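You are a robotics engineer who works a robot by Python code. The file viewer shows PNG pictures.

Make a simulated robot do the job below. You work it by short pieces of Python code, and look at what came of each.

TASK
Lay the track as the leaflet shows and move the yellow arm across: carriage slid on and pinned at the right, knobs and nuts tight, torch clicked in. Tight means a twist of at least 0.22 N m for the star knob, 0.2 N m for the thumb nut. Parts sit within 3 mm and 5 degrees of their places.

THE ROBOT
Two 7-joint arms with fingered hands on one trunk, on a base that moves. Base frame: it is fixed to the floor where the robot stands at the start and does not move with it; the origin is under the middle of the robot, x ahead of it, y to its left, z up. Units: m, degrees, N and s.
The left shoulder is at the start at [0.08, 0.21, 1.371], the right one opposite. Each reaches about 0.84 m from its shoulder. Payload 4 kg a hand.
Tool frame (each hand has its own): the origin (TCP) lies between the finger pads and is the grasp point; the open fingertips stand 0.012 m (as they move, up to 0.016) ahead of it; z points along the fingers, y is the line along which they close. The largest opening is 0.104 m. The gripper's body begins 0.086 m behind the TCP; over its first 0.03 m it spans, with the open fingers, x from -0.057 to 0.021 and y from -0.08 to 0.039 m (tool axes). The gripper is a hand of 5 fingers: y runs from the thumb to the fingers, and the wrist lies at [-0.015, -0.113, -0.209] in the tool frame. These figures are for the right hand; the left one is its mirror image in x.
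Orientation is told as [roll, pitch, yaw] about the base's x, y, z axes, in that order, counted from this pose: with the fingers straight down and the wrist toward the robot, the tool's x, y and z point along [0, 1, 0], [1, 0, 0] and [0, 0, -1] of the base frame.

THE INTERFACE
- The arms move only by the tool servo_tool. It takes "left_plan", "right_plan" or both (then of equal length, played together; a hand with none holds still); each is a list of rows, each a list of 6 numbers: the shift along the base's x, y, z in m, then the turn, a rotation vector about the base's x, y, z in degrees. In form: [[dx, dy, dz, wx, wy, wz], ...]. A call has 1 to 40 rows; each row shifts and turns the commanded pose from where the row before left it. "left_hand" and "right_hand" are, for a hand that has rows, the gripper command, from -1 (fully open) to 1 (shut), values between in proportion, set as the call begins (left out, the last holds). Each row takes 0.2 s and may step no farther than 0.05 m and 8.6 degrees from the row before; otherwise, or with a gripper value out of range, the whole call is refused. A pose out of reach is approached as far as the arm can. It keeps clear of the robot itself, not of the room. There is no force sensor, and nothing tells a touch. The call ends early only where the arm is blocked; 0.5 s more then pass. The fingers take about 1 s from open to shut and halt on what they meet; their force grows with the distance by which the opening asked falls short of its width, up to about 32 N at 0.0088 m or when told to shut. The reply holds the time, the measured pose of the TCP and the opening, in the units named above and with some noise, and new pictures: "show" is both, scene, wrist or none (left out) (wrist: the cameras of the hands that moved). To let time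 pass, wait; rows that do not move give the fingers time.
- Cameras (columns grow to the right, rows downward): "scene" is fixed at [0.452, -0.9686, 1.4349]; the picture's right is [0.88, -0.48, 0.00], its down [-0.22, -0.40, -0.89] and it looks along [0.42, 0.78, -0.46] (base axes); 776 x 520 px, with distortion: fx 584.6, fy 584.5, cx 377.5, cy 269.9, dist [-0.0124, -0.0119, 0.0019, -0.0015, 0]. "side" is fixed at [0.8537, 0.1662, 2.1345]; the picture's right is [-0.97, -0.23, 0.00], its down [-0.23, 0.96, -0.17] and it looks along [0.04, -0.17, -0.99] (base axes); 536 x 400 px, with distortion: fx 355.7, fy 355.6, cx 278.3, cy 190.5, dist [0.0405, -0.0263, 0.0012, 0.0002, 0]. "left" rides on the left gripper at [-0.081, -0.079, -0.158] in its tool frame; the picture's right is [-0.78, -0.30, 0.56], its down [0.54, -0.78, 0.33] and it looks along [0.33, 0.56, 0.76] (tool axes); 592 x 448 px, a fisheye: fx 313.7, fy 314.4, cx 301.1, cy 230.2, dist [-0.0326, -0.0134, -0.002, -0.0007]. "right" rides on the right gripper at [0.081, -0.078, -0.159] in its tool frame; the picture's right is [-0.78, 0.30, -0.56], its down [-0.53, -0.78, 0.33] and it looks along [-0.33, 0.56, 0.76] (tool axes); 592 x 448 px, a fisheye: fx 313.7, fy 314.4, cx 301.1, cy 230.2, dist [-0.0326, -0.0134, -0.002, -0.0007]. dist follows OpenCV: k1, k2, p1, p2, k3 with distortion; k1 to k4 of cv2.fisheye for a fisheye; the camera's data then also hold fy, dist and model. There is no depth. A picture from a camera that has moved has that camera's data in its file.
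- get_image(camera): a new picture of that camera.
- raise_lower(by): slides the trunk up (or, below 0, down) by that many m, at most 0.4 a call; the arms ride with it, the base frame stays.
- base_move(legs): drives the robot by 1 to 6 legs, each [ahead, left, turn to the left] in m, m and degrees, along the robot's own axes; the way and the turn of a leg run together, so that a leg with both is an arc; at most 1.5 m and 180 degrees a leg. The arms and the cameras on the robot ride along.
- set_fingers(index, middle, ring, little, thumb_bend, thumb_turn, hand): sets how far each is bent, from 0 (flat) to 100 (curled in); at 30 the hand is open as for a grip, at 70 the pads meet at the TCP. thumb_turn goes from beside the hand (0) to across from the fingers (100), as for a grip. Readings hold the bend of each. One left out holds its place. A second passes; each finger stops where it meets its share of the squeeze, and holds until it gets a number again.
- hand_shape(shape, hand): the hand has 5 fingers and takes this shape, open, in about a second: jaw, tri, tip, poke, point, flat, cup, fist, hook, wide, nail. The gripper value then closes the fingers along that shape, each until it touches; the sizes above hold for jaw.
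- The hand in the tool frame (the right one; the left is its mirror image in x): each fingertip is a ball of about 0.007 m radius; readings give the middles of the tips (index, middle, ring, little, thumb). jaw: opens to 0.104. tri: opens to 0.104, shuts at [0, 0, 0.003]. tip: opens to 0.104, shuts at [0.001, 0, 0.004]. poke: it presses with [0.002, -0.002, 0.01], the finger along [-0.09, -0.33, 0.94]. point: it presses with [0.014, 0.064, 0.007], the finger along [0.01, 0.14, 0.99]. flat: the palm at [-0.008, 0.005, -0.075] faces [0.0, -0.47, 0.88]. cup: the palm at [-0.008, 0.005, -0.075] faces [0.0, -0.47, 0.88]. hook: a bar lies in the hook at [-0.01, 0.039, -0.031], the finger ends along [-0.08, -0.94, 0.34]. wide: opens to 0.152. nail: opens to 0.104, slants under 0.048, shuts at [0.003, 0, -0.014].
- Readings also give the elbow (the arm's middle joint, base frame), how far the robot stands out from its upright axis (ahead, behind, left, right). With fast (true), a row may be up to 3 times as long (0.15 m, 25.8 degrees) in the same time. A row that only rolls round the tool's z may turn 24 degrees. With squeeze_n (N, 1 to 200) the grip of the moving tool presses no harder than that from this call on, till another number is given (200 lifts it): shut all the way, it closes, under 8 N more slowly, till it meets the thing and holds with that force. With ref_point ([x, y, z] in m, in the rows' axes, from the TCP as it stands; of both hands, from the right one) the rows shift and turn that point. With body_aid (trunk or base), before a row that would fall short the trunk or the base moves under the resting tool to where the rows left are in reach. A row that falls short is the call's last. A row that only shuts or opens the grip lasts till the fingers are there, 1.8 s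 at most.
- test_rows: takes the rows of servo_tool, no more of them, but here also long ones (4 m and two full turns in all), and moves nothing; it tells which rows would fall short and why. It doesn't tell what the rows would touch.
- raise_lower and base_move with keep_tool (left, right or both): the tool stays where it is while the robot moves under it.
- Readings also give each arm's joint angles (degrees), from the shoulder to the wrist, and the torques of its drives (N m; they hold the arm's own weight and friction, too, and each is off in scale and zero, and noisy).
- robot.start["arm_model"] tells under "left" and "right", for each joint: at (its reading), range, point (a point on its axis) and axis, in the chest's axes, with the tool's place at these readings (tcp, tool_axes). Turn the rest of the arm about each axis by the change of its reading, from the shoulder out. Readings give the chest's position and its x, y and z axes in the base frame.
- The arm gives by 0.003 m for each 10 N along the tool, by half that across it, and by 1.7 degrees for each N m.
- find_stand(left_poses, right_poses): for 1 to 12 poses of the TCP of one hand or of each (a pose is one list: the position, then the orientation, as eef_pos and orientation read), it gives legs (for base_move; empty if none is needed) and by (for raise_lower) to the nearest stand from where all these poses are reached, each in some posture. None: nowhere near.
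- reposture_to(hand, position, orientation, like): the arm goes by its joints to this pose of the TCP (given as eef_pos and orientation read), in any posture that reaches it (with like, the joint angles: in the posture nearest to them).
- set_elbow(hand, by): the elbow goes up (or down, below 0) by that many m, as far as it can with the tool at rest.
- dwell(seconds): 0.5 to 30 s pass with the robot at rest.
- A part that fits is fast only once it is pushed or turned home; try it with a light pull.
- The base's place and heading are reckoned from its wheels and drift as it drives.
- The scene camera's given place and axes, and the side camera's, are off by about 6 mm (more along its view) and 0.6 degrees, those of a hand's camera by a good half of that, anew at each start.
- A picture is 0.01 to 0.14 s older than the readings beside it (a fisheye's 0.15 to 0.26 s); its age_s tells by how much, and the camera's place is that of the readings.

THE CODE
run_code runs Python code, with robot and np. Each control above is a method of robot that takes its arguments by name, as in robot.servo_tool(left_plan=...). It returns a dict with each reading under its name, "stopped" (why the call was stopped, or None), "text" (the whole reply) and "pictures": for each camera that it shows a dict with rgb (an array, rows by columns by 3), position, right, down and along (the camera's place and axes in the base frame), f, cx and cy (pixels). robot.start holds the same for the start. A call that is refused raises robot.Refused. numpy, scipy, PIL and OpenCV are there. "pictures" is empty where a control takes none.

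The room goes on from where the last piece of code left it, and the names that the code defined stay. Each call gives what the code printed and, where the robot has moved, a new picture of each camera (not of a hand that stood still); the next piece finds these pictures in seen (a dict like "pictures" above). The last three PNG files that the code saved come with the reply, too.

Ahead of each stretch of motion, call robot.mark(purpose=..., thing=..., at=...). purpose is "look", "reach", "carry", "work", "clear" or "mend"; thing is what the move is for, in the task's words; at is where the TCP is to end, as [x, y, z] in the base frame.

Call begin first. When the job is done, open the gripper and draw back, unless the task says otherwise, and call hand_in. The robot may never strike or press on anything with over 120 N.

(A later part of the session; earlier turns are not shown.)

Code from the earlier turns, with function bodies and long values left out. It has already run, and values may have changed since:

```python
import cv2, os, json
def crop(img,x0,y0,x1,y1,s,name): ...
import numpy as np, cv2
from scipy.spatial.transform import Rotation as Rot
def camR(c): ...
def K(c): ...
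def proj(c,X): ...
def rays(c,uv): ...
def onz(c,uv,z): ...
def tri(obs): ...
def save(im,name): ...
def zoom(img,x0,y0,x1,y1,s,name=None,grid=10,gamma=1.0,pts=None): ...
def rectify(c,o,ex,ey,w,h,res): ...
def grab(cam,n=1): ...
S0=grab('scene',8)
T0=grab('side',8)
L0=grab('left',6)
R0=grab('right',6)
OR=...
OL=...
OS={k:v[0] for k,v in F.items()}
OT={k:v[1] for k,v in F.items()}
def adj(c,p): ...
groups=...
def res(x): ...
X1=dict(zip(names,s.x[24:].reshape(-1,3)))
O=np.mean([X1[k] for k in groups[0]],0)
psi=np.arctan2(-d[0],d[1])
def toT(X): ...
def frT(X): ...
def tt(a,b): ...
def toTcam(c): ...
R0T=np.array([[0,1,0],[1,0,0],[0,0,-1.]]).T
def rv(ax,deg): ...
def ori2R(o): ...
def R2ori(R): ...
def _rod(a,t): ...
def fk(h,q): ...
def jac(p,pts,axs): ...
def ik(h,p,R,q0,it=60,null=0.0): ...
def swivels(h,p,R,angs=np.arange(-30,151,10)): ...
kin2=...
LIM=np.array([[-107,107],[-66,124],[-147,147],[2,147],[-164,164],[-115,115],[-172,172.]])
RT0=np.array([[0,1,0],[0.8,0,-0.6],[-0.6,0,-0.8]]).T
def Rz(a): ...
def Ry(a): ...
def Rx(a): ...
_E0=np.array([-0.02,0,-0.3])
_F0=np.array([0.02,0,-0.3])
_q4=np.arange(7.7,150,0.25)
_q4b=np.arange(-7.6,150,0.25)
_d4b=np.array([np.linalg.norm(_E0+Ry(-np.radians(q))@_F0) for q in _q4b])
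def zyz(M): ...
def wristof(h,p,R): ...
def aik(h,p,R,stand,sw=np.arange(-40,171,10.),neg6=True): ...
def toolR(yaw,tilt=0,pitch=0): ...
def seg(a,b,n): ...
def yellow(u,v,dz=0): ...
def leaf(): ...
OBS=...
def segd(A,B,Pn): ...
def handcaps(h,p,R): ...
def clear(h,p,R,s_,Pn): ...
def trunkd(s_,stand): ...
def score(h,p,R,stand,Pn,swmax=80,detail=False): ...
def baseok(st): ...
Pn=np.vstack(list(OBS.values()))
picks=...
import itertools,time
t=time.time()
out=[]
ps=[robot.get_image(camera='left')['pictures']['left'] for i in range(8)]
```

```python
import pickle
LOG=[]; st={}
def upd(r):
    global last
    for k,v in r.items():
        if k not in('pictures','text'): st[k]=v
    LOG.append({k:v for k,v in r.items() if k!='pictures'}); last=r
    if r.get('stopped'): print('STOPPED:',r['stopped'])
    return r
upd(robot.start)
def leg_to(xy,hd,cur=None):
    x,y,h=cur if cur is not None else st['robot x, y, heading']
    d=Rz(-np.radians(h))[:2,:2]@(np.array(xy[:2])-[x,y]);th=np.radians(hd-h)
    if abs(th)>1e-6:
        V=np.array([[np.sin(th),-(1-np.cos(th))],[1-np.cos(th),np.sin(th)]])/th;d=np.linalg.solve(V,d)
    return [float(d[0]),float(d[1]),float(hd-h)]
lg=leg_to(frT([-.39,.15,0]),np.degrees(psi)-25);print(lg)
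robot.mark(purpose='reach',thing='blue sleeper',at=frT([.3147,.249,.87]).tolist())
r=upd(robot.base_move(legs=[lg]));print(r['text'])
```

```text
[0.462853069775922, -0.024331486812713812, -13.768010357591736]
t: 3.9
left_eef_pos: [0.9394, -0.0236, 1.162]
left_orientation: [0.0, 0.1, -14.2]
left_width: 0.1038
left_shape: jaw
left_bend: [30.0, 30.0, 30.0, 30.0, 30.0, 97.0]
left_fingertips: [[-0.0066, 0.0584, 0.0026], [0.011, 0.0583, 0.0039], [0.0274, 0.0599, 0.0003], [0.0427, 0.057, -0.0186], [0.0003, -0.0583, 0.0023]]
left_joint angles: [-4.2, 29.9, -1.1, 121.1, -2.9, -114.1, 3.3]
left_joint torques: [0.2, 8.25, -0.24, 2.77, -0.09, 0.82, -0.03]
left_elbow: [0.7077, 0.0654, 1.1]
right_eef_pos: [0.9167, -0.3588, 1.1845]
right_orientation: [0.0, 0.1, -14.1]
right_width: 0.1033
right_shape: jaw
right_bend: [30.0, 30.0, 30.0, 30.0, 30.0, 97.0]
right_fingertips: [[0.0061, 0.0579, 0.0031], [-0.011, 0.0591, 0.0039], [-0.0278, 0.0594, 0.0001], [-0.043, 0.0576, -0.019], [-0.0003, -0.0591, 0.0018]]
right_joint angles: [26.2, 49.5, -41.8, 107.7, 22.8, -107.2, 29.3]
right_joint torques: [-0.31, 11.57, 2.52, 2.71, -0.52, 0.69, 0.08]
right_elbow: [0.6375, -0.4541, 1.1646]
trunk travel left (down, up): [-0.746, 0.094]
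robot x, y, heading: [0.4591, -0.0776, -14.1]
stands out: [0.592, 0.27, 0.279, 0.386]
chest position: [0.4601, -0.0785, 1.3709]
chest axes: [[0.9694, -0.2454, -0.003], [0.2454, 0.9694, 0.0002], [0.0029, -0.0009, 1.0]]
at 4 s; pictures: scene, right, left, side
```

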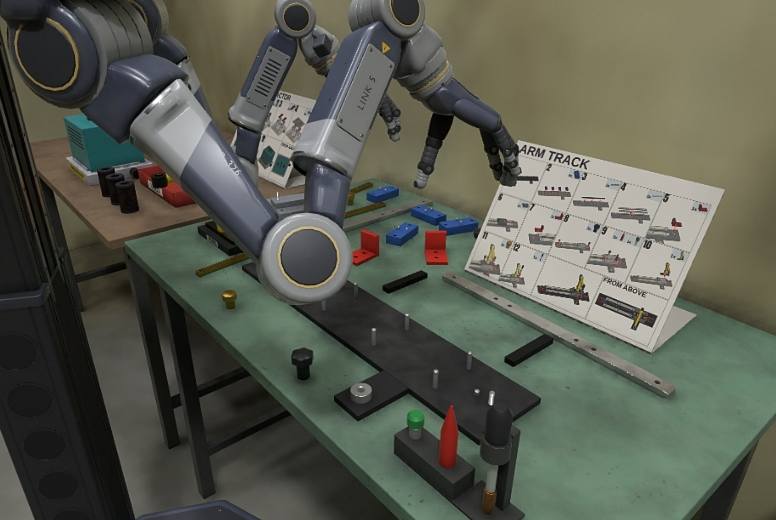

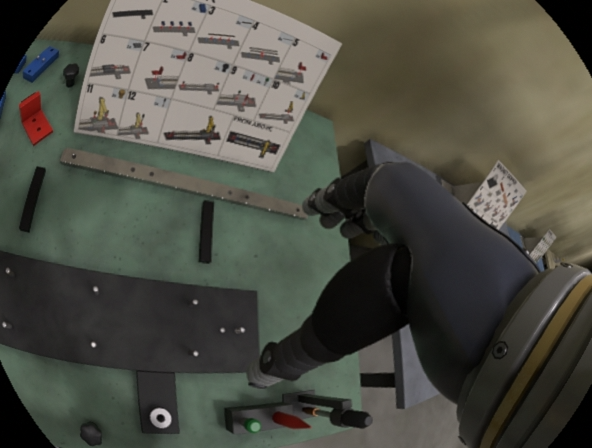

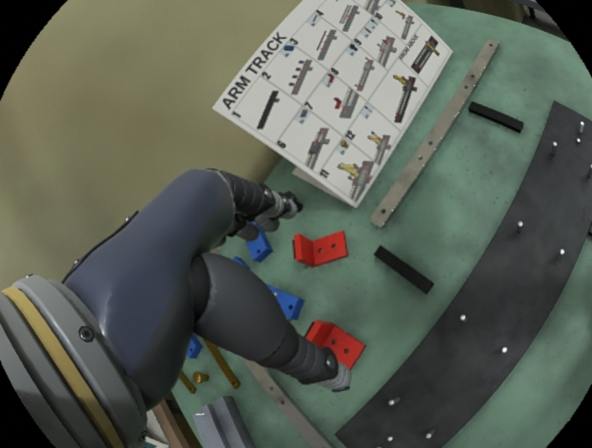

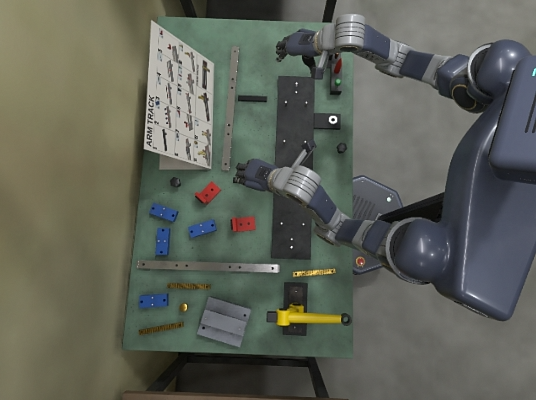

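```python
VIEWS={}
def view(name,cam,n=3):
    c=grab(cam,n); c['cam']=cam; c['stand']=STAND
    if cam in('left','right'):
        c['tcp']=np.array(st[cam+'_eef_pos']);c['ori']=np.array(st[cam+'_orientation'])
        R=ori2R(c['ori']);print(name,'cam in tool',(R.T@(c['position']-c['tcp'])),R.T@c['along'],R.T@c['right'])
    VIEWS[name]=c; return c
STAND=0
for c,nm,h in((L0,'L0','left'),(R0,'R0','right')):
    c['cam']=h;c['stand']=0;c['tcp']=np.array(robot.start[h+'_eef_pos']);c['ori']=np.array(robot.start[h+'_orientation']);VIEWS[nm]=c
    R=ori2R(c['ori']);print(nm,(R.T@(c['position']-c['tcp'])),R.T@c['along'],R.T@c['right'])
STAND=1
R1=view('R1','right',6);L1=view('L1','left',6)
BL,BR,TL=map(np.array,([.3011,.0312,.8614],[.318,-.3862,.8629],[.4496,.0388,1.1203]))
ex=(BR-BL)/np.linalg.norm(BR-BL);ey=(BL-TL)/np.linalg.norm(BL-TL)
save(rectify(toTcam(R1),TL-ex*.01,ex,ey,.44,.32,.0003)*1.3,'a.png')
save(rectify(toTcam(L1),TL-ex*.01,ex,ey,.44,.32,.0003)*1.1,'b.png')
```

```text
L0 [-0.0813 -0.0766 -0.1594] [0.3345 0.5545 0.7619] [-0.7766 -0.2956  0.5561]
R0 [ 0.0812 -0.0792 -0.1589] [-0.3336  0.5547  0.7622] [-0.7759  0.2976 -0.5563]
R1 cam in tool [ 0.0821 -0.0797 -0.1594] [-0.3351  0.5562  0.7605] [-0.7767  0.2939 -0.5573]
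L1 cam in tool [-0.0809 -0.077  -0.1597] [0.333  0.5577 0.7603] [-0.7761 -0.2958  0.5568]
at 4 s; pictures: a.png, b.png
```

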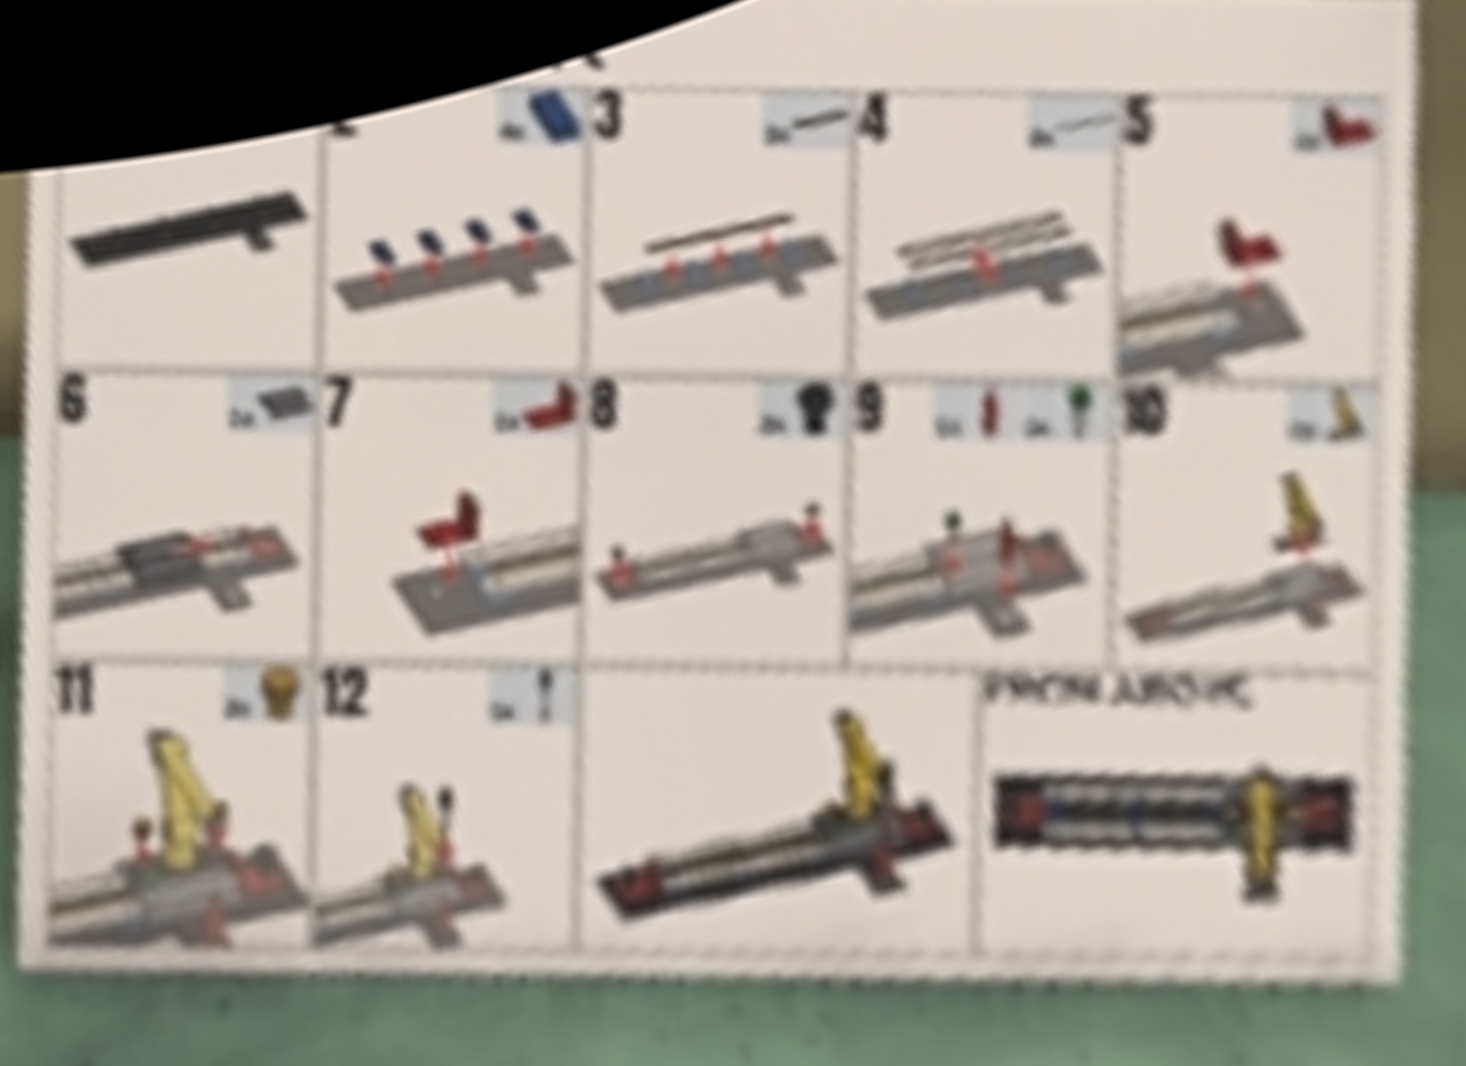

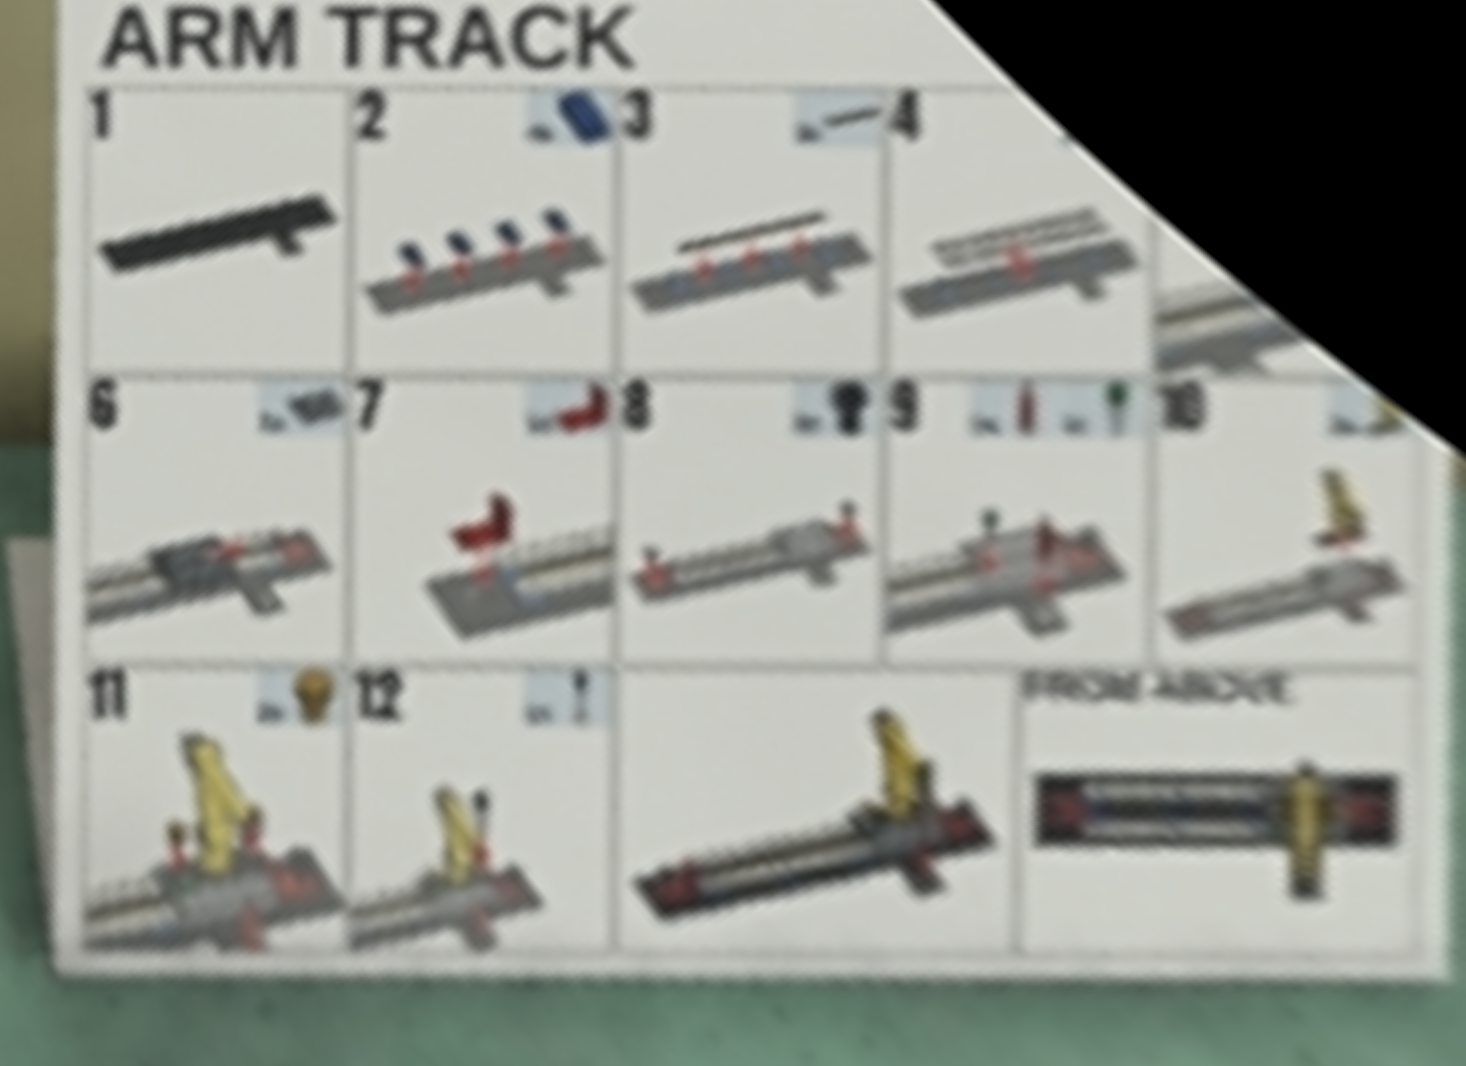

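```python
zoom(R1['rgb'],0,130,380,448,4,'a.png',20,0.7,pts=proj(R1,list(X1.values())))
zoom(L1['rgb'],290,200,592,448,5,'b.png',20,0.7,pts=proj(L1,list(X1.values())))
zoom(L1['rgb'],400,20,592,220,6,'c.png',20,0.7,pts=proj(L1,list(X1.values())))
```

```text
at 4 s; pictures: a.png, b.png, c.png
```

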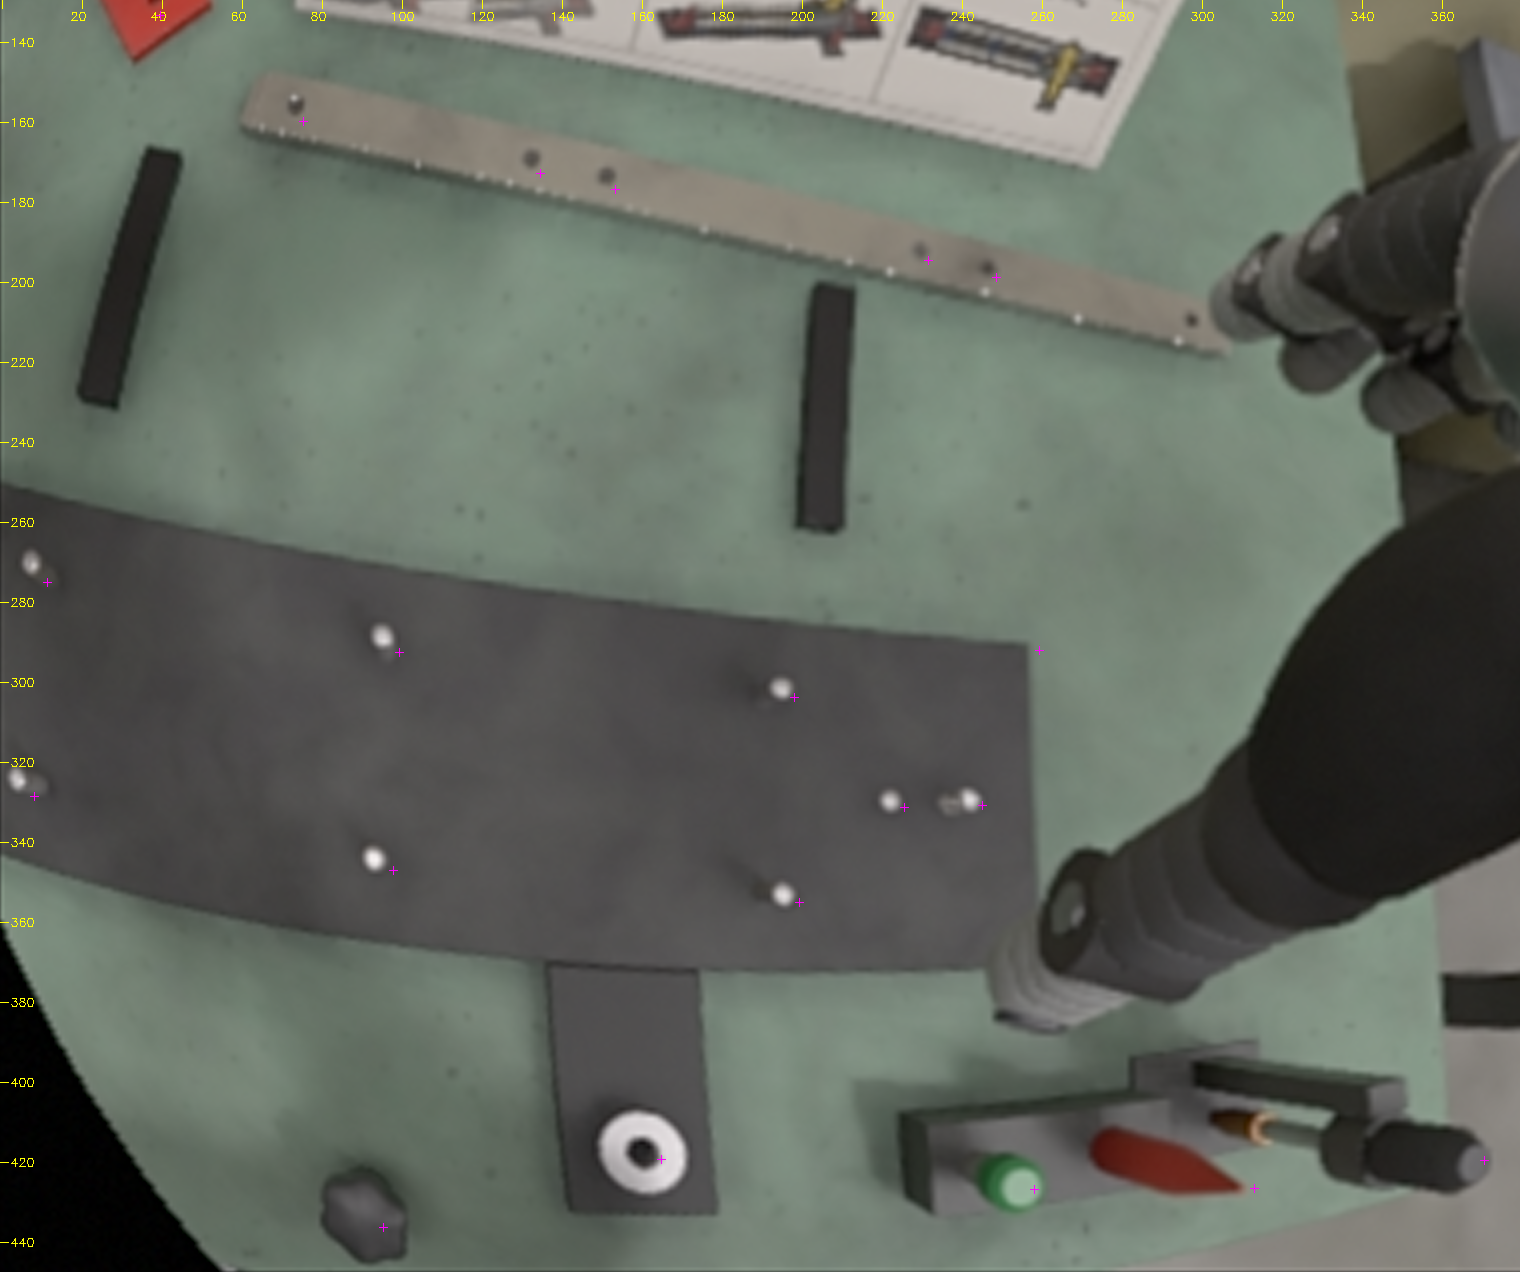

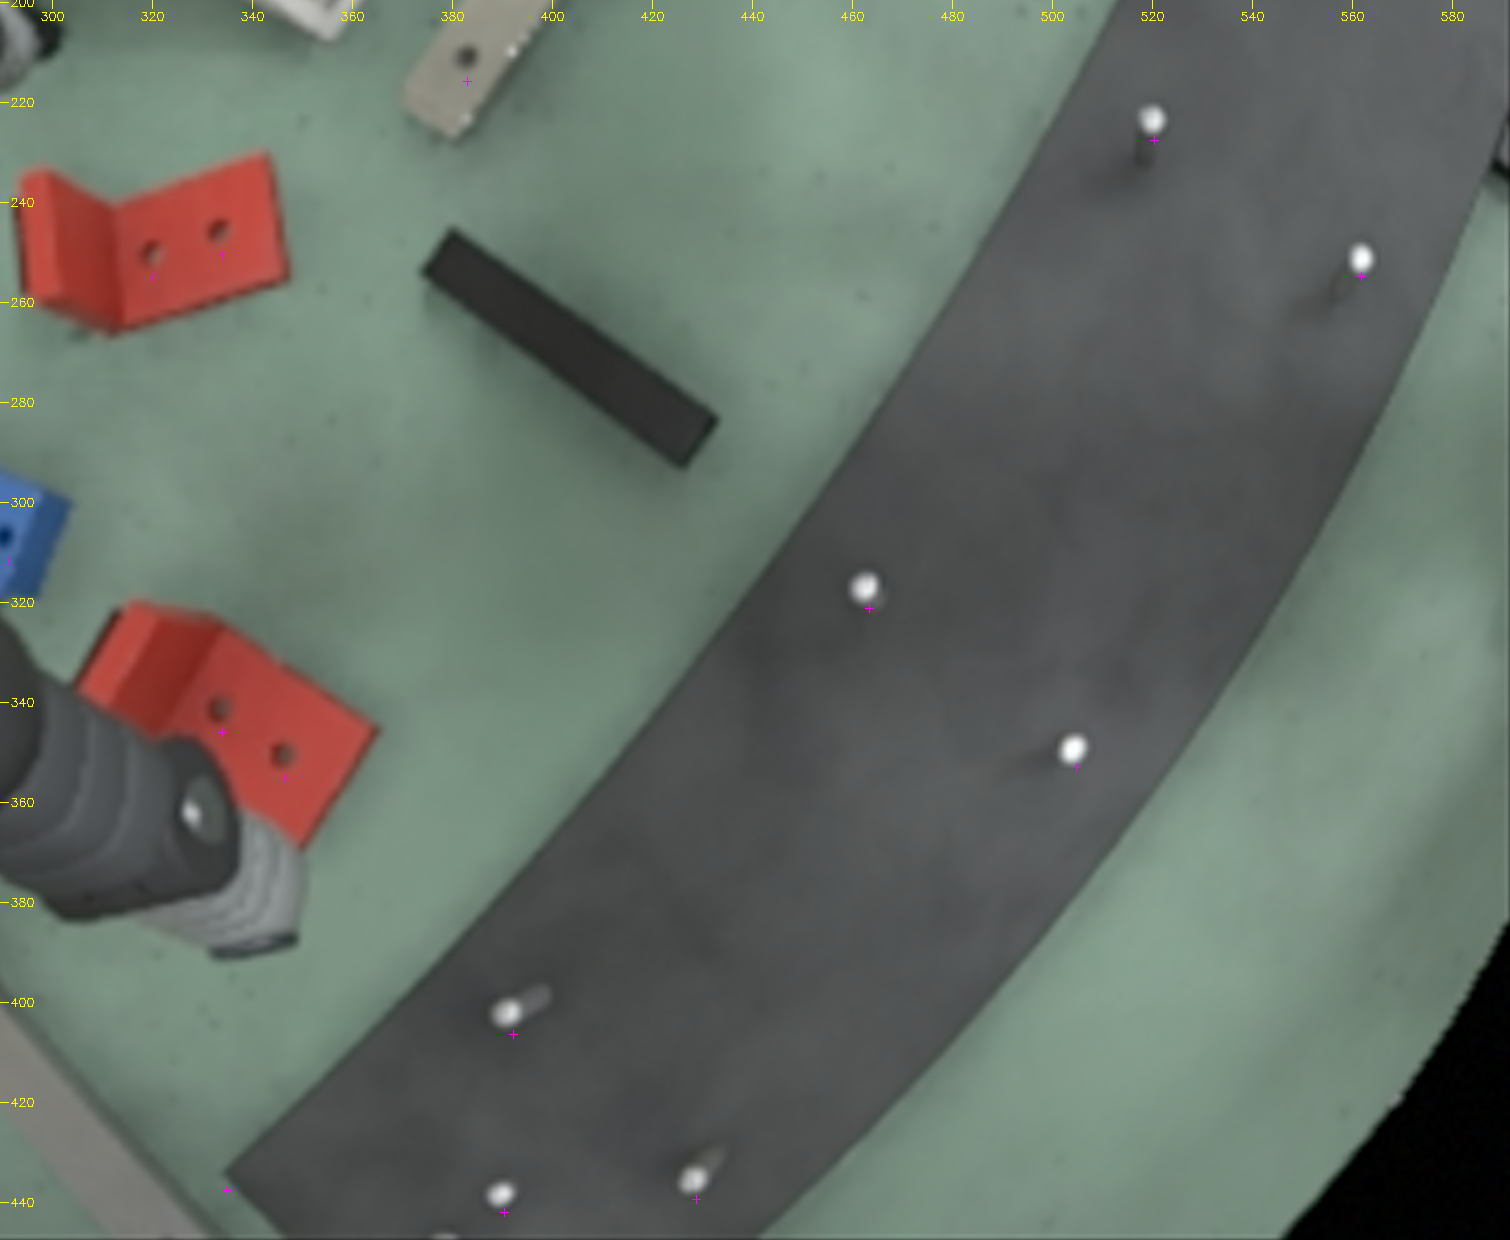

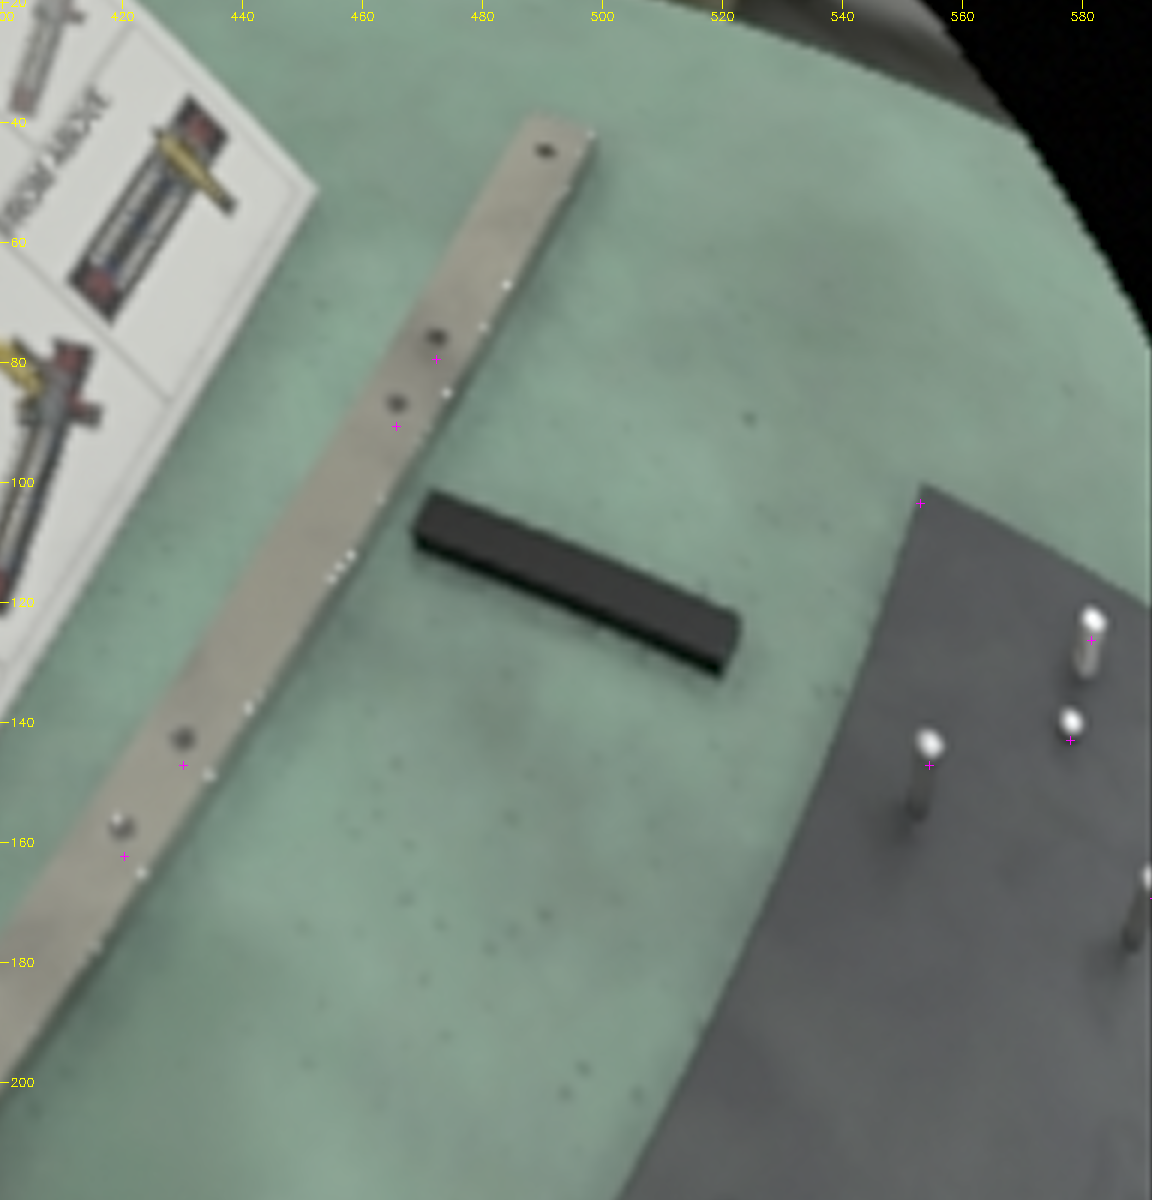

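```python
ba=r'''
from scipy.sparse import lil_matrix
def blob(img,uv,r=4,bright=True,frac=0.5):
    g=np.asarray(img,np.float32).mean(2);s=6;x,y=uv
    for it in range(3):
        n=int(2*r*s)+1
        M=np.array([[1/s,0,x-r],[0,1/s,y-r]]);p=cv2.warpAffine(g,M,(n,n),flags=cv2.INTER_CUBIC|cv2.WARP_INVERSE_MAP,borderMode=cv2.BORDER_REPLICATE)
        if not bright: p=-p
        yy,xx=np.mgrid[:n,:n]/s-r;rr=np.hypot(xx,yy)
        bg=np.median(p[(rr>r*.85)&(rr<r*1.1)]);k=np.argmax(np.where(rr<r*.7,p,-1e9));pk=p.flat[k]
        m=((p>bg+frac*(pk-bg))&(rr<r)).astype(np.uint8);_,lab=cv2.connectedComponents(m);m=lab==lab.flat[k]
        x+=xx[m].mean();y+=yy[m].mean()
    return np.array([x,y])
def camT(c,he=None,sp=None,pv=None):
    """corrected camera in the table frame"""
    he=HE[c['cam']] if he is None else he; sp=STANDS[c['stand']] if sp is None else sp
    Rc=camR(c).T;U,_,Vt=np.linalg.svd(Rc);Rc=U@Vt
    pos=c['position']+Rc@he[:3];Rc=Rc@Rot.from_rotvec(he[3:]).as_matrix()
    Rs=Rz(-sp[2]);pos=Rs@(pos-[sp[0],sp[1],0]);Rc=Rs@Rc
    if pv is not None: pos=pos+pv[:3];Rc=Rot.from_rotvec(pv[3:]).as_matrix()@Rc
    o=dict(c);o['position']=pos;o['right'],o['down'],o['along']=Rc.T;return o
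def toT(X,k=None):
    sp=STANDS[STAND if k is None else k];return (np.array(X,float)-[sp[0],sp[1],0])@Rz(sp[2])
def frT(X,k=None):
    sp=STANDS[STAND if k is None else k];return np.array(X,float)@Rz(sp[2]).T+[sp[0],sp[1],0]
def plate_pts(g):
    gauge,pitch,hz,sv,sz,tv,tz=g;d={}
    for i in range(4):
        d['P%dn'%(i+1)]=np.array([-gauge/2,pitch*(1.5-i),hz]);d['P%df'%(i+1)]=np.array([gauge/2,pitch*(1.5-i),hz])
    d['sL']=np.array([0,sv,sz]);d['sR']=np.array([0,-sv,sz]);d['stL']=np.array([0,tv,tz]);d['stR']=np.array([0,-tv,tz])
    return d
PVS=(0.0003,0.05)
def BA(views=None,verbose=True,loss='soft_l1'):
    global GEO
    vs=[k for k in (views or VIEWS) if VIEWS[k].get('obs')]
    fixed=plate_pts(GEO);cnt={}
    for k in vs:
        for f in VIEWS[k]['obs']: cnt[f]=cnt.get(f,0)+1
    pts=[f for f in cnt if f not in fixed and cnt[f]>=2];cams=list(HE);sts=sorted({VIEWS[k]['stand'] for k in vs})
    for f in pts:
        if f not in PT: PT[f]=tri([(camT(VIEWS[k]),VIEWS[k]['obs'][f]) for k in vs if f in VIEWS[k]['obs']])[0]
    x0=np.r_[GEO,np.ravel([HE[c] for c in cams]),np.ravel([STANDS[s] for s in sts]),np.ravel([PV.get(k,np.zeros(6)) for k in vs]),np.ravel([PT[f] for f in pts])]
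    i1=7;i2=i1+6*len(cams);i3=i2+3*len(sts);i4=i3+6*len(vs)
    rowsof={}
    def res(x,sp=None):
        X=plate_pts(x[:7]);X.update(zip(pts,x[i4:].reshape(-1,3)));he=dict(zip(cams,x[i1:i2].reshape(-1,6)));S=dict(zip(sts,x[i2:i3].reshape(-1,3)));r=[];n=0
        def add(v,cols):
            nonlocal n
            r.append(np.ravel(v))
            if sp is not None: sp.append((n,n+len(r[-1]),cols))
            n+=len(r[-1])
        for j,k in enumerate(vs):
            c=VIEWS[k];pv=x[i3+6*j:i3+6*j+6];cc=camT(c,he[c['cam']],S[c['stand']],pv);fs=[f for f in c['obs'] if f in X]
            e=(proj(cc,[X[f] for f in fs])-np.array([c['obs'][f] for f in fs]))/c.get('sig',0.3)
            rowsof[k]=(n,fs)
            if sp is None: add(e,None)
            else:
                base=list(range(i1+6*cams.index(c['cam']),i1+6*cams.index(c['cam'])+6))+list(range(i2+3*sts.index(c['stand']),i2+3*sts.index(c['stand'])+3))+list(range(i3+6*j,i3+6*j+6))
                for f,ee in zip(fs,e): add(ee,base+(list(range(i4+3*pts.index(f),i4+3*pts.index(f)+3)) if f in pts else list(range(7))))
            add(np.r_[pv[:3]/PVS[0],pv[3:]/np.radians(PVS[1])],list(range(i3+6*j,i3+6*j+6)))
        for j,c in enumerate(cams):
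            a,b=(0.006,0.6) if c in('scene','side') else (0.0035,0.35)
            add(np.r_[he[c][:3]/a,he[c][3:]/np.radians(b)],list(range(i1+6*j,i1+6*j+6)))
        for g in LEVEL:
            g=[f for f in g if f in pts]
            if len(g)>1:
                z=np.array([X[f][2] for f in g]);add((z-z.mean())/0.0002,[i4+3*pts.index(f)+2 for f in g])
        return np.concatenate(r)
    sp=[];r0=res(x0,sp);Sm=lil_matrix((len(r0),len(x0)),dtype=int)
    for a,b,cols in sp:
        for cidx in cols: Sm[a:b,cidx]=1
    from scipy.optimize._numdiff import approx_derivative,group_columns
    Sm=Sm.tocsr();grp=group_columns(Sm);x=x0.copy()
    for it in range(8):
        r=res(x);J=approx_derivative(res,x,method='2-point',abs_step=1e-6,sparsity=(Sm,grp)).toarray()
        w=1/np.sqrt(1+(r/2)**2) if it>0 else np.ones_like(r)
        H=J.T@(J*w[:,None]);dx=-np.linalg.solve(H+1e-3*np.eye(len(x)),J.T@(w*r));x+=dx
        if np.abs(dx).max()<5e-6 and it>1: break
    r=res(x);sd=np.sqrt(np.diag(np.linalg.inv(H+1e-3*np.eye(len(x)))))
    GEO=x[:7].copy();HE.update(zip(cams,x[i1:i2].reshape(-1,6).copy()));STANDS.update(zip(sts,x[i2:i3].reshape(-1,3).copy()));PV.update(zip(vs,x[i3:i4].reshape(-1,6).copy()));PT.update(zip(pts,x[i4:].reshape(-1,3).copy()));PT.update(plate_pts(GEO))
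    if verbose:
        print('rms',np.sqrt((r**2).mean()).round(2),'GEO',(GEO*1000).round(2),'sd',(sd[:7]*1000).round(2))
        for j,c in enumerate(cams): print(c,(HE[c][:3]*1000).round(1),np.degrees(HE[c][3:]).round(2),'sd',(sd[i1+6*j:i1+6*j+3]*1000).round(1),np.degrees(sd[i1+6*j+3:i1+6*j+6]).round(2))
        for j,s in list(enumerate(sts))[-3:]: print('stand',s,(STANDS[s][:2]*1000).round(1),np.degrees(STANDS[s][2]).round(2),'sd',(sd[i2+3*j:i2+3*j+2]*1000).round(1),np.degrees(sd[i2+3*j+2]).round(2))
        for k in vs[-verbose if verbose is not True else 0:]:
            n,fs=rowsof[k];e=r[n:n+2*len(fs)].reshape(-1,2)*VIEWS[k].get('sig',0.3)
            print(k,len(fs),'rms px',np.sqrt((e**2).mean()).round(2),'pv',(PV[k][:3]*1000).round(2),np.degrees(PV[k][3:]).round(2),{f:ee.round(1).tolist() for f,ee in zip(fs,e) if np.abs(ee).max()>0.8})
def CT(name): return camT(VIEWS[name],pv=PV.get(name))
'''
open('ba.py','w').write(ba); exec(ba)
HE={c:np.zeros(6) for c in('scene','side','left','right')};PV={}
STANDS={0:np.array([O[0],O[1],psi]),1:np.array([O[0],O[1],psi])}
GEO=np.array([.075,.149,.899,.275,.874,.302,.8895])
PT={k:toT(v,0) for k,v in X1.items()}
LEVEL=[groups[1]+['railB6'],groups[2],groups[3],groups[4]]
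S0.update(cam='scene',stand=0,obs=OS);T0.update(cam='side',stand=0,obs=OT);VIEWS['S0']=S0;VIEWS['T0']=T0;R0['obs']=OR;L0['obs']=OL
def px(p,x0,y0,s): return np.array([(p[0]+.5)/s-.5+x0,(p[1]+.5)/s-.5+y0])
o={}
for k,p in dict(P2f=(31,563),P2n=(17,779),P3f=(382,637),P3n=(374,859),P4f=(781,688),P4n=(783,894),sR=(890,801),stR=(970,800)).items(): o[k]=blob(R1['rgb'],px(p,0,130,4),4.5)
for k,p in dict(railB1=(296,104),railB2=(531,158),railB3=(606,175),railB4=(920,250),railB5=(987,267),railB6=(1191,320)).items(): o[k]=blob(R1['rgb'],px(p,0,130,4),3.5,False)
for k,p in dict(bush=(642,1152),plRf=(1028,643),spike=(1242,1187),green=(1018,1187),torch=(1472,1165)).items(): o[k]=px(p,0,130,4)
R1['obs']=o;o={}
for k,p in dict(P3f=(1152,119),P3n=(1361,258),P2f=(865,587),P2n=(1073,749),P1f=(507,1012),P1n=(692,1180),sL=(501,1194)).items(): o[k]=blob(L1['rgb'],px(p,290,200,5),4.5)
for k,p in dict(railB1=(467,56),rB1=(218,230),rB2=(151,252),rA1=(283,754),rA2=(220,709),plLf=(224,1172)).items(): o[k]=px(p,290,200,5)
for k,p in dict(P4f=(929,743),sR=(1071,721),stR=(1093,619)).items(): o[k]=blob(L1['rgb'],px(p,400,20,6),4)
for k,p in dict(railB2=(122,827),railB3=(183,739),railB4=(397,403),railB5=(435,337),railB6=(545,150),plRf=(921,483)).items(): o[k]=px(p,400,20,6)
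L1['obs']=o
OT['railB6']=(234.5,50.9)
BA()
```

```text
rms 0.48 GEO [ 75.27 148.84 900.48 275.01 875.63 302.38 891.41] sd [0.41 0.73 3.45 1.35 3.55 1.49 3.5 ]
scene [-1.6 -4.3 -3.5] [ 0.08  0.3  -0.19] sd [3.9 3.  4.2] [0.08 0.18 0.11]
side [ 3.3  6.5 -0.4] [ 0.12 -0.02  0.26] sd [4.1 3.8 4.1] [0.15 0.17 0.19]
left [-1.2 -0.5  1.4] [-0.23 -0.    0.03] sd [2.3 2.5 2.3] [0.12 0.11 0.15]
right [1.6 1.4 2.3] [ 0.06  0.68 -0.2 ] sd [2.3 2.3 2.2] [0.13 0.1  0.15]
stand 0 [ 869.1 -155.9] 10.89 sd [3.1 2.7] 0.19
stand 1 [ 871.1 -158.1] 10.58 sd [2.4 2.3] 0.19
L0 19 rms px 0.21 pv [ 0.15 -0.03  0.12] [-0.03 -0.05 -0.01] {}
R0 26 rms px 0.16 pv [-0.14  0.02  0.15] [-0.03 -0.01  0.02] {}
R1 19 rms px 0.16 pv [ 0.12 -0.07 -0.16] [ 0.02  0.01 -0.02] {}
L1 22 rms px 0.1 pv [-0.12  0.07 -0.12] [0.05 0.04 0.01] {}
S0 49 rms px 0.13 pv [-0.    0.    0.01] [-0. -0. -0.] {}
T0 50 rms px 0.15 pv [-0.01  0.01 -0.  ] [-0. -0. -0.] {}
at 4 s; pictures: none, as the robot has not moved
```

```python
Sc=CT('S0');Tc=CT('T0')
def standT():
    x,y,h=st['robot x, y, heading'];c=np.array(st['chest position']);ax=np.array(st['chest axes'])[0]
    p=toT([x,y,0]);return np.array([p[0],p[1],h-np.degrees(STANDS[STAND][2]),c[2]])
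s1=standT();print(s1)
Rb=Rz(np.radians(s1[2]));cp=(Sc['position']-[s1[0],s1[1],0])@Rb
for uv in[(57,290),(135,500),(20,150)]:
    v=rays(Sc,uv)[0]@Rb
    print(uv,[ (cp+v*(y-cp[1])/v[1]).round(3) for y in(-.08,0,.08)])
def trunkd(s_,stand):
    Rb=Rz(np.radians(stand[2]));c=np.array([stand[0],stand[1],stand[3]]);d=[]
    for t in(0,.5,1):
        X=((s_['E']*(1-t)+s_['W']*t)-c)@Rb
        q=np.abs(X-[-.16,0,-.3])-[.09,.085,.6]; d.append(np.linalg.norm(np.maximum(q,0),axis=1)-.055)
    return np.min(d,0)
def baseok(s):
    Rb=Rz(np.radians(s[2]))[:2,:2];col=np.array([[-.07,.085],[-.07,-.085],[-.25,.085],[-.25,-.085]])@Rb.T+s[:2]
    if col[:,0].max()>-.216-.035: return False
    for leg in[(-.15,.602),(-.15,-.52),(-.15,.76)]:
        if np.hypot(s[0]-leg[0],s[1]-leg[1])<.29+.03+.02: return False
    return True
out=[]
for ub,vb,hd,cz in itertools.product([-.19,-.22,-.25,-.28],[.05,.1,.15,.2,.25],[-45,-30,-20,-10,0,15],[1.25,1.31,1.37]):
    s=np.array([ub,vb,hd,cz])
    if not baseok(s): continue
    row={}
    for k in ['B','D','k2','k3']:
        u,v,d=picks[k]
        row[k]=[score('left',[u,v,.87],toolR(d-90,a),s,Pn) for a in(0,15)]
    row['C']=[score('left',[.449,.298,.87],toolR(1.3,a),s,Pn) for a in(0,15)]
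    for v in(.075,-.075,-.225): row[v]=[score('left',[0,v,.88],toolR(-90,a),s,Pn) for a in(0,15)]
    best=max(min(max(min(row[k][i],row[v][i]) for i in(0,1)) for k,v in zip('BCD',pm)) for pm in itertools.permutations((.075,-.075,-.225)))
    out.append((best,s,row))
out.sort(key=lambda x:-x[0])
for b,s,row in out[:15]: print(round(b),s,{k:[int(x) for x in v] for k,v in row.items()})
```

```text
[ -0.3902   0.1548 -24.678    1.3709]
(57, 290) [array([-0.037, -0.08 ,  1.049]), array([-0.062,  0.   ,  1.009]), array([-0.086,  0.08 ,  0.97 ])]
(135, 500) [array([-0.008, -0.08 ,  0.636]), array([-0.03 ,  0.   ,  0.554]), array([-0.051,  0.08 ,  0.472])]
(20, 150) [array([-0.035, -0.08 ,  1.245]), array([-0.06 ,  0.   ,  1.225]), array([-0.084,  0.08 ,  1.205])]
19 [ -0.28   0.25 -45.     1.25] {'B': [-50, 37], 'D': [-50, 18], 'k2': [9, 1], 'k3': [-50, 10], 'C': [27, 35], 0.075: [21, 17], -0.075: [47, 45], -0.225: [62, 55]}
18 [ -0.25   0.25 -30.     1.25] {'B': [-50, 34], 'D': [-50, 32], 'k2': [25, 16], 'k3': [-50, 24], 'C': [30, 31], 0.075: [13, 17], -0.075: [50, 44], -0.225: [45, 48]}
17 [ -0.25   0.2  -30.     1.25] {'B': [-50, 37], 'D': [-50, 17], 'k2': [23, 13], 'k3': [-50, 9], 'C': [31, 33], 0.075: [13, 17], -0.075: [47, 42], -0.225: [59, 54]}
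15 [ -0.25   0.25 -30.     1.31] {'B': [-50, 15], 'D': [-50, 17], 'k2': [29, 19], 'k3': [-50, 16], 'C': [41, 45], 0.075: [20, 21], -0.075: [55, 55], -0.225: [36, 38]}
14 [ -0.22   0.2  -20.     1.25] {'B': [-50, 37], 'D': [-50, 28], 'k2': [33, 23], 'k3': [-50, 27], 'C': [25, 26], 0.075: [7, 14], -0.075: [44, 39], -0.225: [54, 56]}
13 [ -0.22   0.25 -20.     1.31] {'B': [-50, 13], 'D': [-50, 29], 'k2': [38, 29], 'k3': [-50, 32], 'C': [41, 41], 0.075: [12, 13], -0.075: [56, 55], -0.225: [14, 18]}
11 [ -0.22   0.2  -20.     1.31] {'B': [-50, 19], 'D': [-50, 11], 'k2': [37, 26], 'k3': [-50, 6], 'C': [40, 41], 0.075: [12, 13], -0.075: [53, 53], -0.225: [45, 47]}
11 [ -0.22   0.25 -20.     1.25] {'B': [-50, 33], 'D': [1, 34], 'k2': [36, 26], 'k3': [5, 32], 'C': [25, 25], 0.075: [6, 10], -0.075: [46, 42], -0.225: [33, 36]}
10 [ -0.22   0.15 -20.     1.25] {'B': [-50, 38], 'D': [-50, 9], 'k2': [32, 21], 'k3': [-50, -1], 'C': [25, 28], 0.075: [6, 15], -0.075: [42, 37], -0.225: [52, 48]}
7 [ -0.28   0.25 -30.     1.25] {'B': [-50, 8], 'D': [-50, 12], 'k2': [31, 21], 'k3': [-50, 13], 'C': [27, 28], 0.075: [4, 6], -0.075: [51, 47], -0.225: [43, 47]}
3 [ -0.25   0.2  -20.     1.25] {'B': [-50, 13], 'D': [-50, 6], 'k2': [36, 29], 'k3': [-50, 4], 'C': [22, 24], 0.075: [-3, 2], -0.075: [46, 41], -0.225: [52, 55]}
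3 [ -0.22   0.2  -10.     1.25] {'B': [-50, 8], 'D': [-50, 13], 'k2': [35, 40], 'k3': [-50, 15], 'C': [15, 17], 0.075: [-2, 2], -0.075: [43, 39], -0.225: [43, 46]}
1 [-0.19  0.2   0.    1.25] {'B': [-50, 1], 'D': [-50, 15], 'k2': [33, 37], 'k3': [-50, 19], 'C': [15, 20], 0.075: [0, 3], -0.075: [42, 38], -0.225: [34, 39]}
0 [ -0.22   0.25 -10.     1.25] {'B': [-50, 0], 'D': [-50, 30], 'k2': [41, 42], 'k3': [-50, 36], 'C': [16, 22], 0.075: [-2, 0], -0.075: [39, 42], -0.225: [6, 14]}
0 [ -0.25   0.25 -20.     1.25] {'B': [-50, 6], 'D': [-50, 24], 'k2': [38, 32], 'k3': [-50, 29], 'C': [21, 22], 0.075: [-2, 0], -0.075: [45, 44], -0.225: [28, 34]}
at 4 s; pictures: none, as the robot has not moved
```

```python
mv=r'''
from scipy.spatial.transform import Slerp
def tcpT(h):
    """measured TCP in the table frame (from readings)"""
    return toT(st[h+'_eef_pos']),Rz(-STANDS[STAND][2])@ori2R(st[h+'_orientation'])
def rotv(Ra,Rb): return Rot.from_matrix(Rb@Ra.T).as_rotvec()
def dense(way,blend=0.04):
    """way: list of (p,R[,speed]); returns dense p, R, speed with rounded corners"""
    P=[np.array(w[0],float) for w in way];Rs=[w[1] for w in way];V=[w[2] if len(w)>2 else 0.2 for w in way]
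    L=[max(np.linalg.norm(P[i+1]-P[i]),0.27*np.linalg.norm(rotv(Rs[i],Rs[i+1])),1e-6) for i in range(len(P)-1)]
    def at(i,t): return P[i]+(P[i+1]-P[i])*t,Rot.from_rotvec(rotv(Rs[i],Rs[i+1])*t).as_matrix()@Rs[i]
    def lerp(a,b,t): return a[0]+(b[0]-a[0])*t,Rot.from_rotvec(rotv(a[1],b[1])*t).as_matrix()@a[1]
    out=[];n=len(L)
    bl=[0]+[min(way[i][3] if len(way[i])>3 else blend,.5*L[i-1],.5*L[i]) for i in range(1,n)]+[0]
    for i in range(n):
        t0=bl[i]/L[i];t1=1-bl[i+1]/L[i]
        for t in np.linspace(t0,t1,max(2,int(L[i]*(t1-t0)/0.002))): out.append(at(i,t)+(V[i+1],))
        if i<n-1 and bl[i+1]>0:
            a=at(i,t1);b=(P[i+1],Rs[i+1]);c=at(i+1,bl[i+1]/L[i+1])
            for t in np.linspace(0,1,14)[1:-1]: out.append(lerp(lerp(a,b,t),lerp(b,c,t),t)+(V[i+1]*(1-t)+V[i+2]*t,))
    return out
def timed(way,blend=0.04,acc=0.45,n=None):
    d=dense(way,blend);ds=np.array([max(np.linalg.norm(b[0]-a[0]),0.29*np.linalg.norm(rotv(a[1],b[1])),1e-7) for a,b in zip(d,d[1:])])
    v=np.array([x[2] for x in d],float);v[0]=min(v[0],0.03);v[-1]=min(v[-1],0.015)
    for i in range(1,len(v)): v[i]=min(v[i],np.sqrt(v[i-1]**2+2*acc*ds[i-1]))
    for i in range(len(v)-2,-1,-1): v[i]=min(v[i],np.sqrt(v[i+1]**2+2*acc*ds[i]))
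    T=np.r_[0,np.cumsum(ds/((v[1:]+v[:-1])/2))];n=n or max(1,int(np.ceil(T[-1]/0.2)));res=[]
    for t in np.linspace(0,T[-1],n+1):
        i=min(np.searchsorted(T,t,side='right')-1,len(ds)-1);f=min(1,(t-T[i])/(T[i+1]-T[i]))
        res.append((d[i][0]+(d[i+1][0]-d[i][0])*f,Rot.from_rotvec(rotv(d[i][1],d[i+1][1])*f).as_matrix()@d[i][1]))
    return res
def torows(ps):
    Rs=Rz(STANDS[STAND][2])
    return [[float(x) for x in np.r_[Rs@(b[0]-a[0]),np.degrees(Rs@rotv(a[1],b[1]))]] for a,b in zip(ps,ps[1:])]
CMD={}
def sync(h): CMD[h]=tcpT(h)
def gripval(w): return float(np.clip(1-2*w/0.104,-1,1))
def check(h,ps,step=2,Pn_=None):
    """clearance along a path for elbow swivels; prints the worst"""
    s=standT();Pn_=np.vstack(list(OBS.values())) if Pn_ is None else Pn_;sw=np.arange(0,91,15.);W=[]
    for p,R in ps[::step]+ps[-1:]:
        a=aik(h,p,R,s,sw)
        if a is None: print('out of reach',p);continue
        W.append(np.r_[clear(h,p,R,a,Pn_)*1000,a['m'],a['d']*1000])
    W=np.array(W);print(' sw',sw,'\n clr',W[:,:7].min(0).round(),'\n mrg',W[:,7:14].min(0).round(),'d',W[:,14].min().round(),W[:,14].max().round())
def go(ways,grip=None,squeeze=None,test=False,blend=0.04,hold=0,pre=0,show=None,quiet=False,**kw):
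    ps={h:timed([CMD[h]]+list(w),blend) for h,w in ways.items()};n=max(len(p) for p in ps.values())-1
    ps={h:(p if len(p)-1==n else timed([CMD[h]]+list(ways[h]),blend,n=n)) for h,p in ps.items()}
    rows={h:[[0.]*6]*pre+torows(p)+[[0.]*6]*hold for h,p in ps.items()};n+=pre+hold
    if test:
        for h in ps: check(h,ps[h])
        k=int(np.ceil(n/40));a={h+'_plan':torows(ps[h][::k]+([ps[h][-1]] if (len(ps[h])-1)%k else [])) for h in ps}
        print(n,'rows;',robot.test_rows(**a)['text'].split('\nleft fingertips')[0].split('\nright fingertips')[0]);return
    for i in range(0,n,40):
        a={h+'_plan':rows[h][i:i+40] for h in rows}
        if i==0:
            for h,g in (grip or {}).items(): a[h+'_hand']=g
            if squeeze: a['squeeze_n']=squeeze
        if show: a['show']=show
        r=upd(robot.servo_tool(**a,**kw))
        if r.get('stopped') or 'short' in r['text'].lower():
            print(r['text']);[sync(h) for h in ps];return r
    for h in ps:
        CMD[h]=ps[h][-1]
        if not quiet: rep(h)
    return r
def rep(h):
    p,R=tcpT(h);print(h,'t',st['t'],'p',(p*1000).round(1),'err mm',((p-CMD[h][0])*1000).round(1),'deg',np.degrees(rotv(CMD[h][1],R)).round(2),'w',st[h+'_width'],'elbow',toT(st[h+'_elbow']).round(2),'q',st[h+'_joint angles'],'cz',st['chest position'][2])
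def fingers(h,g,squeeze=None,n=1):
    a={h+'_plan':[[0.]*6]*n,h+'_hand':g}
    if squeeze: a['squeeze_n']=squeeze
    r=upd(robot.servo_tool(**a));rep(h);print(st[h+'_bend'],st[h+'_fingertips']);return r
def mark(purpose,thing,p): robot.mark(purpose=purpose,thing=thing,at=[round(float(x),4) for x in frT(p)])
def up(p,dz): return np.array(p,float)+[0,0,dz]
'''
open('mv.py','w').write(mv); exec(mv)
sync('left');sync('right');print(CMD['left'][0],R2ori(CMD['left'][1]),CMD['right'][0])
for k in['blA1','blA2','blB1','blB2','blC1','blC2','blD1','blD2','rA1','railA1','plLn','plRf']: print(k,PT[k])
pA=(PT['blA1']+PT['blA2'])/2;d=PT['blA2']-PT['blA1'];aA=np.degrees(np.arctan2(d[1],d[0]));print(pA,aA)
RA=toolR(aA-90,15)
wayA=[(up(pA,.13)+[-.05,-.01,0],toolR(aA-80,13)),(up(pA,.055),RA)]
go({'left':wayA},test=True)
```

```text
[0.0918 0.1197 1.162 ] [  0.      0.1   -24.778] [ 0.008  -0.2056  1.1845]
blA1 [0.2796 0.2366 0.8804]
blA2 [0.3505 0.2613 0.8804]
blB1 [0.4209 0.207  0.8804]
blB2 [0.4927 0.1848 0.8804]
blC1 [0.4508 0.2602 0.8804]
blC2 [0.4491 0.3353 0.8804]
blD1 [0.424  0.4937 0.8804]
blD2 [0.4987 0.5012 0.8804]
rA1 [0.1543 0.2253 0.8659]
railA1 [0.0626 0.3767 0.8701]
plLn [-0.0695  0.3399  0.8681]
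plRf [ 0.0699 -0.3417  0.8681]
[0.315  0.249  0.8804] 19.185767982857133
 sw [ 0. 15. 30. 45. 60. 75. 90.] 
 clr [ 79.  43.  29.  54.  88. 106. 127.] 
 mrg [ 1.  2.  5. 10. 18. 26. 26.] d 261.0 524.0
11 rows; every row is in reach
at 4 s; pictures: scene, side
```

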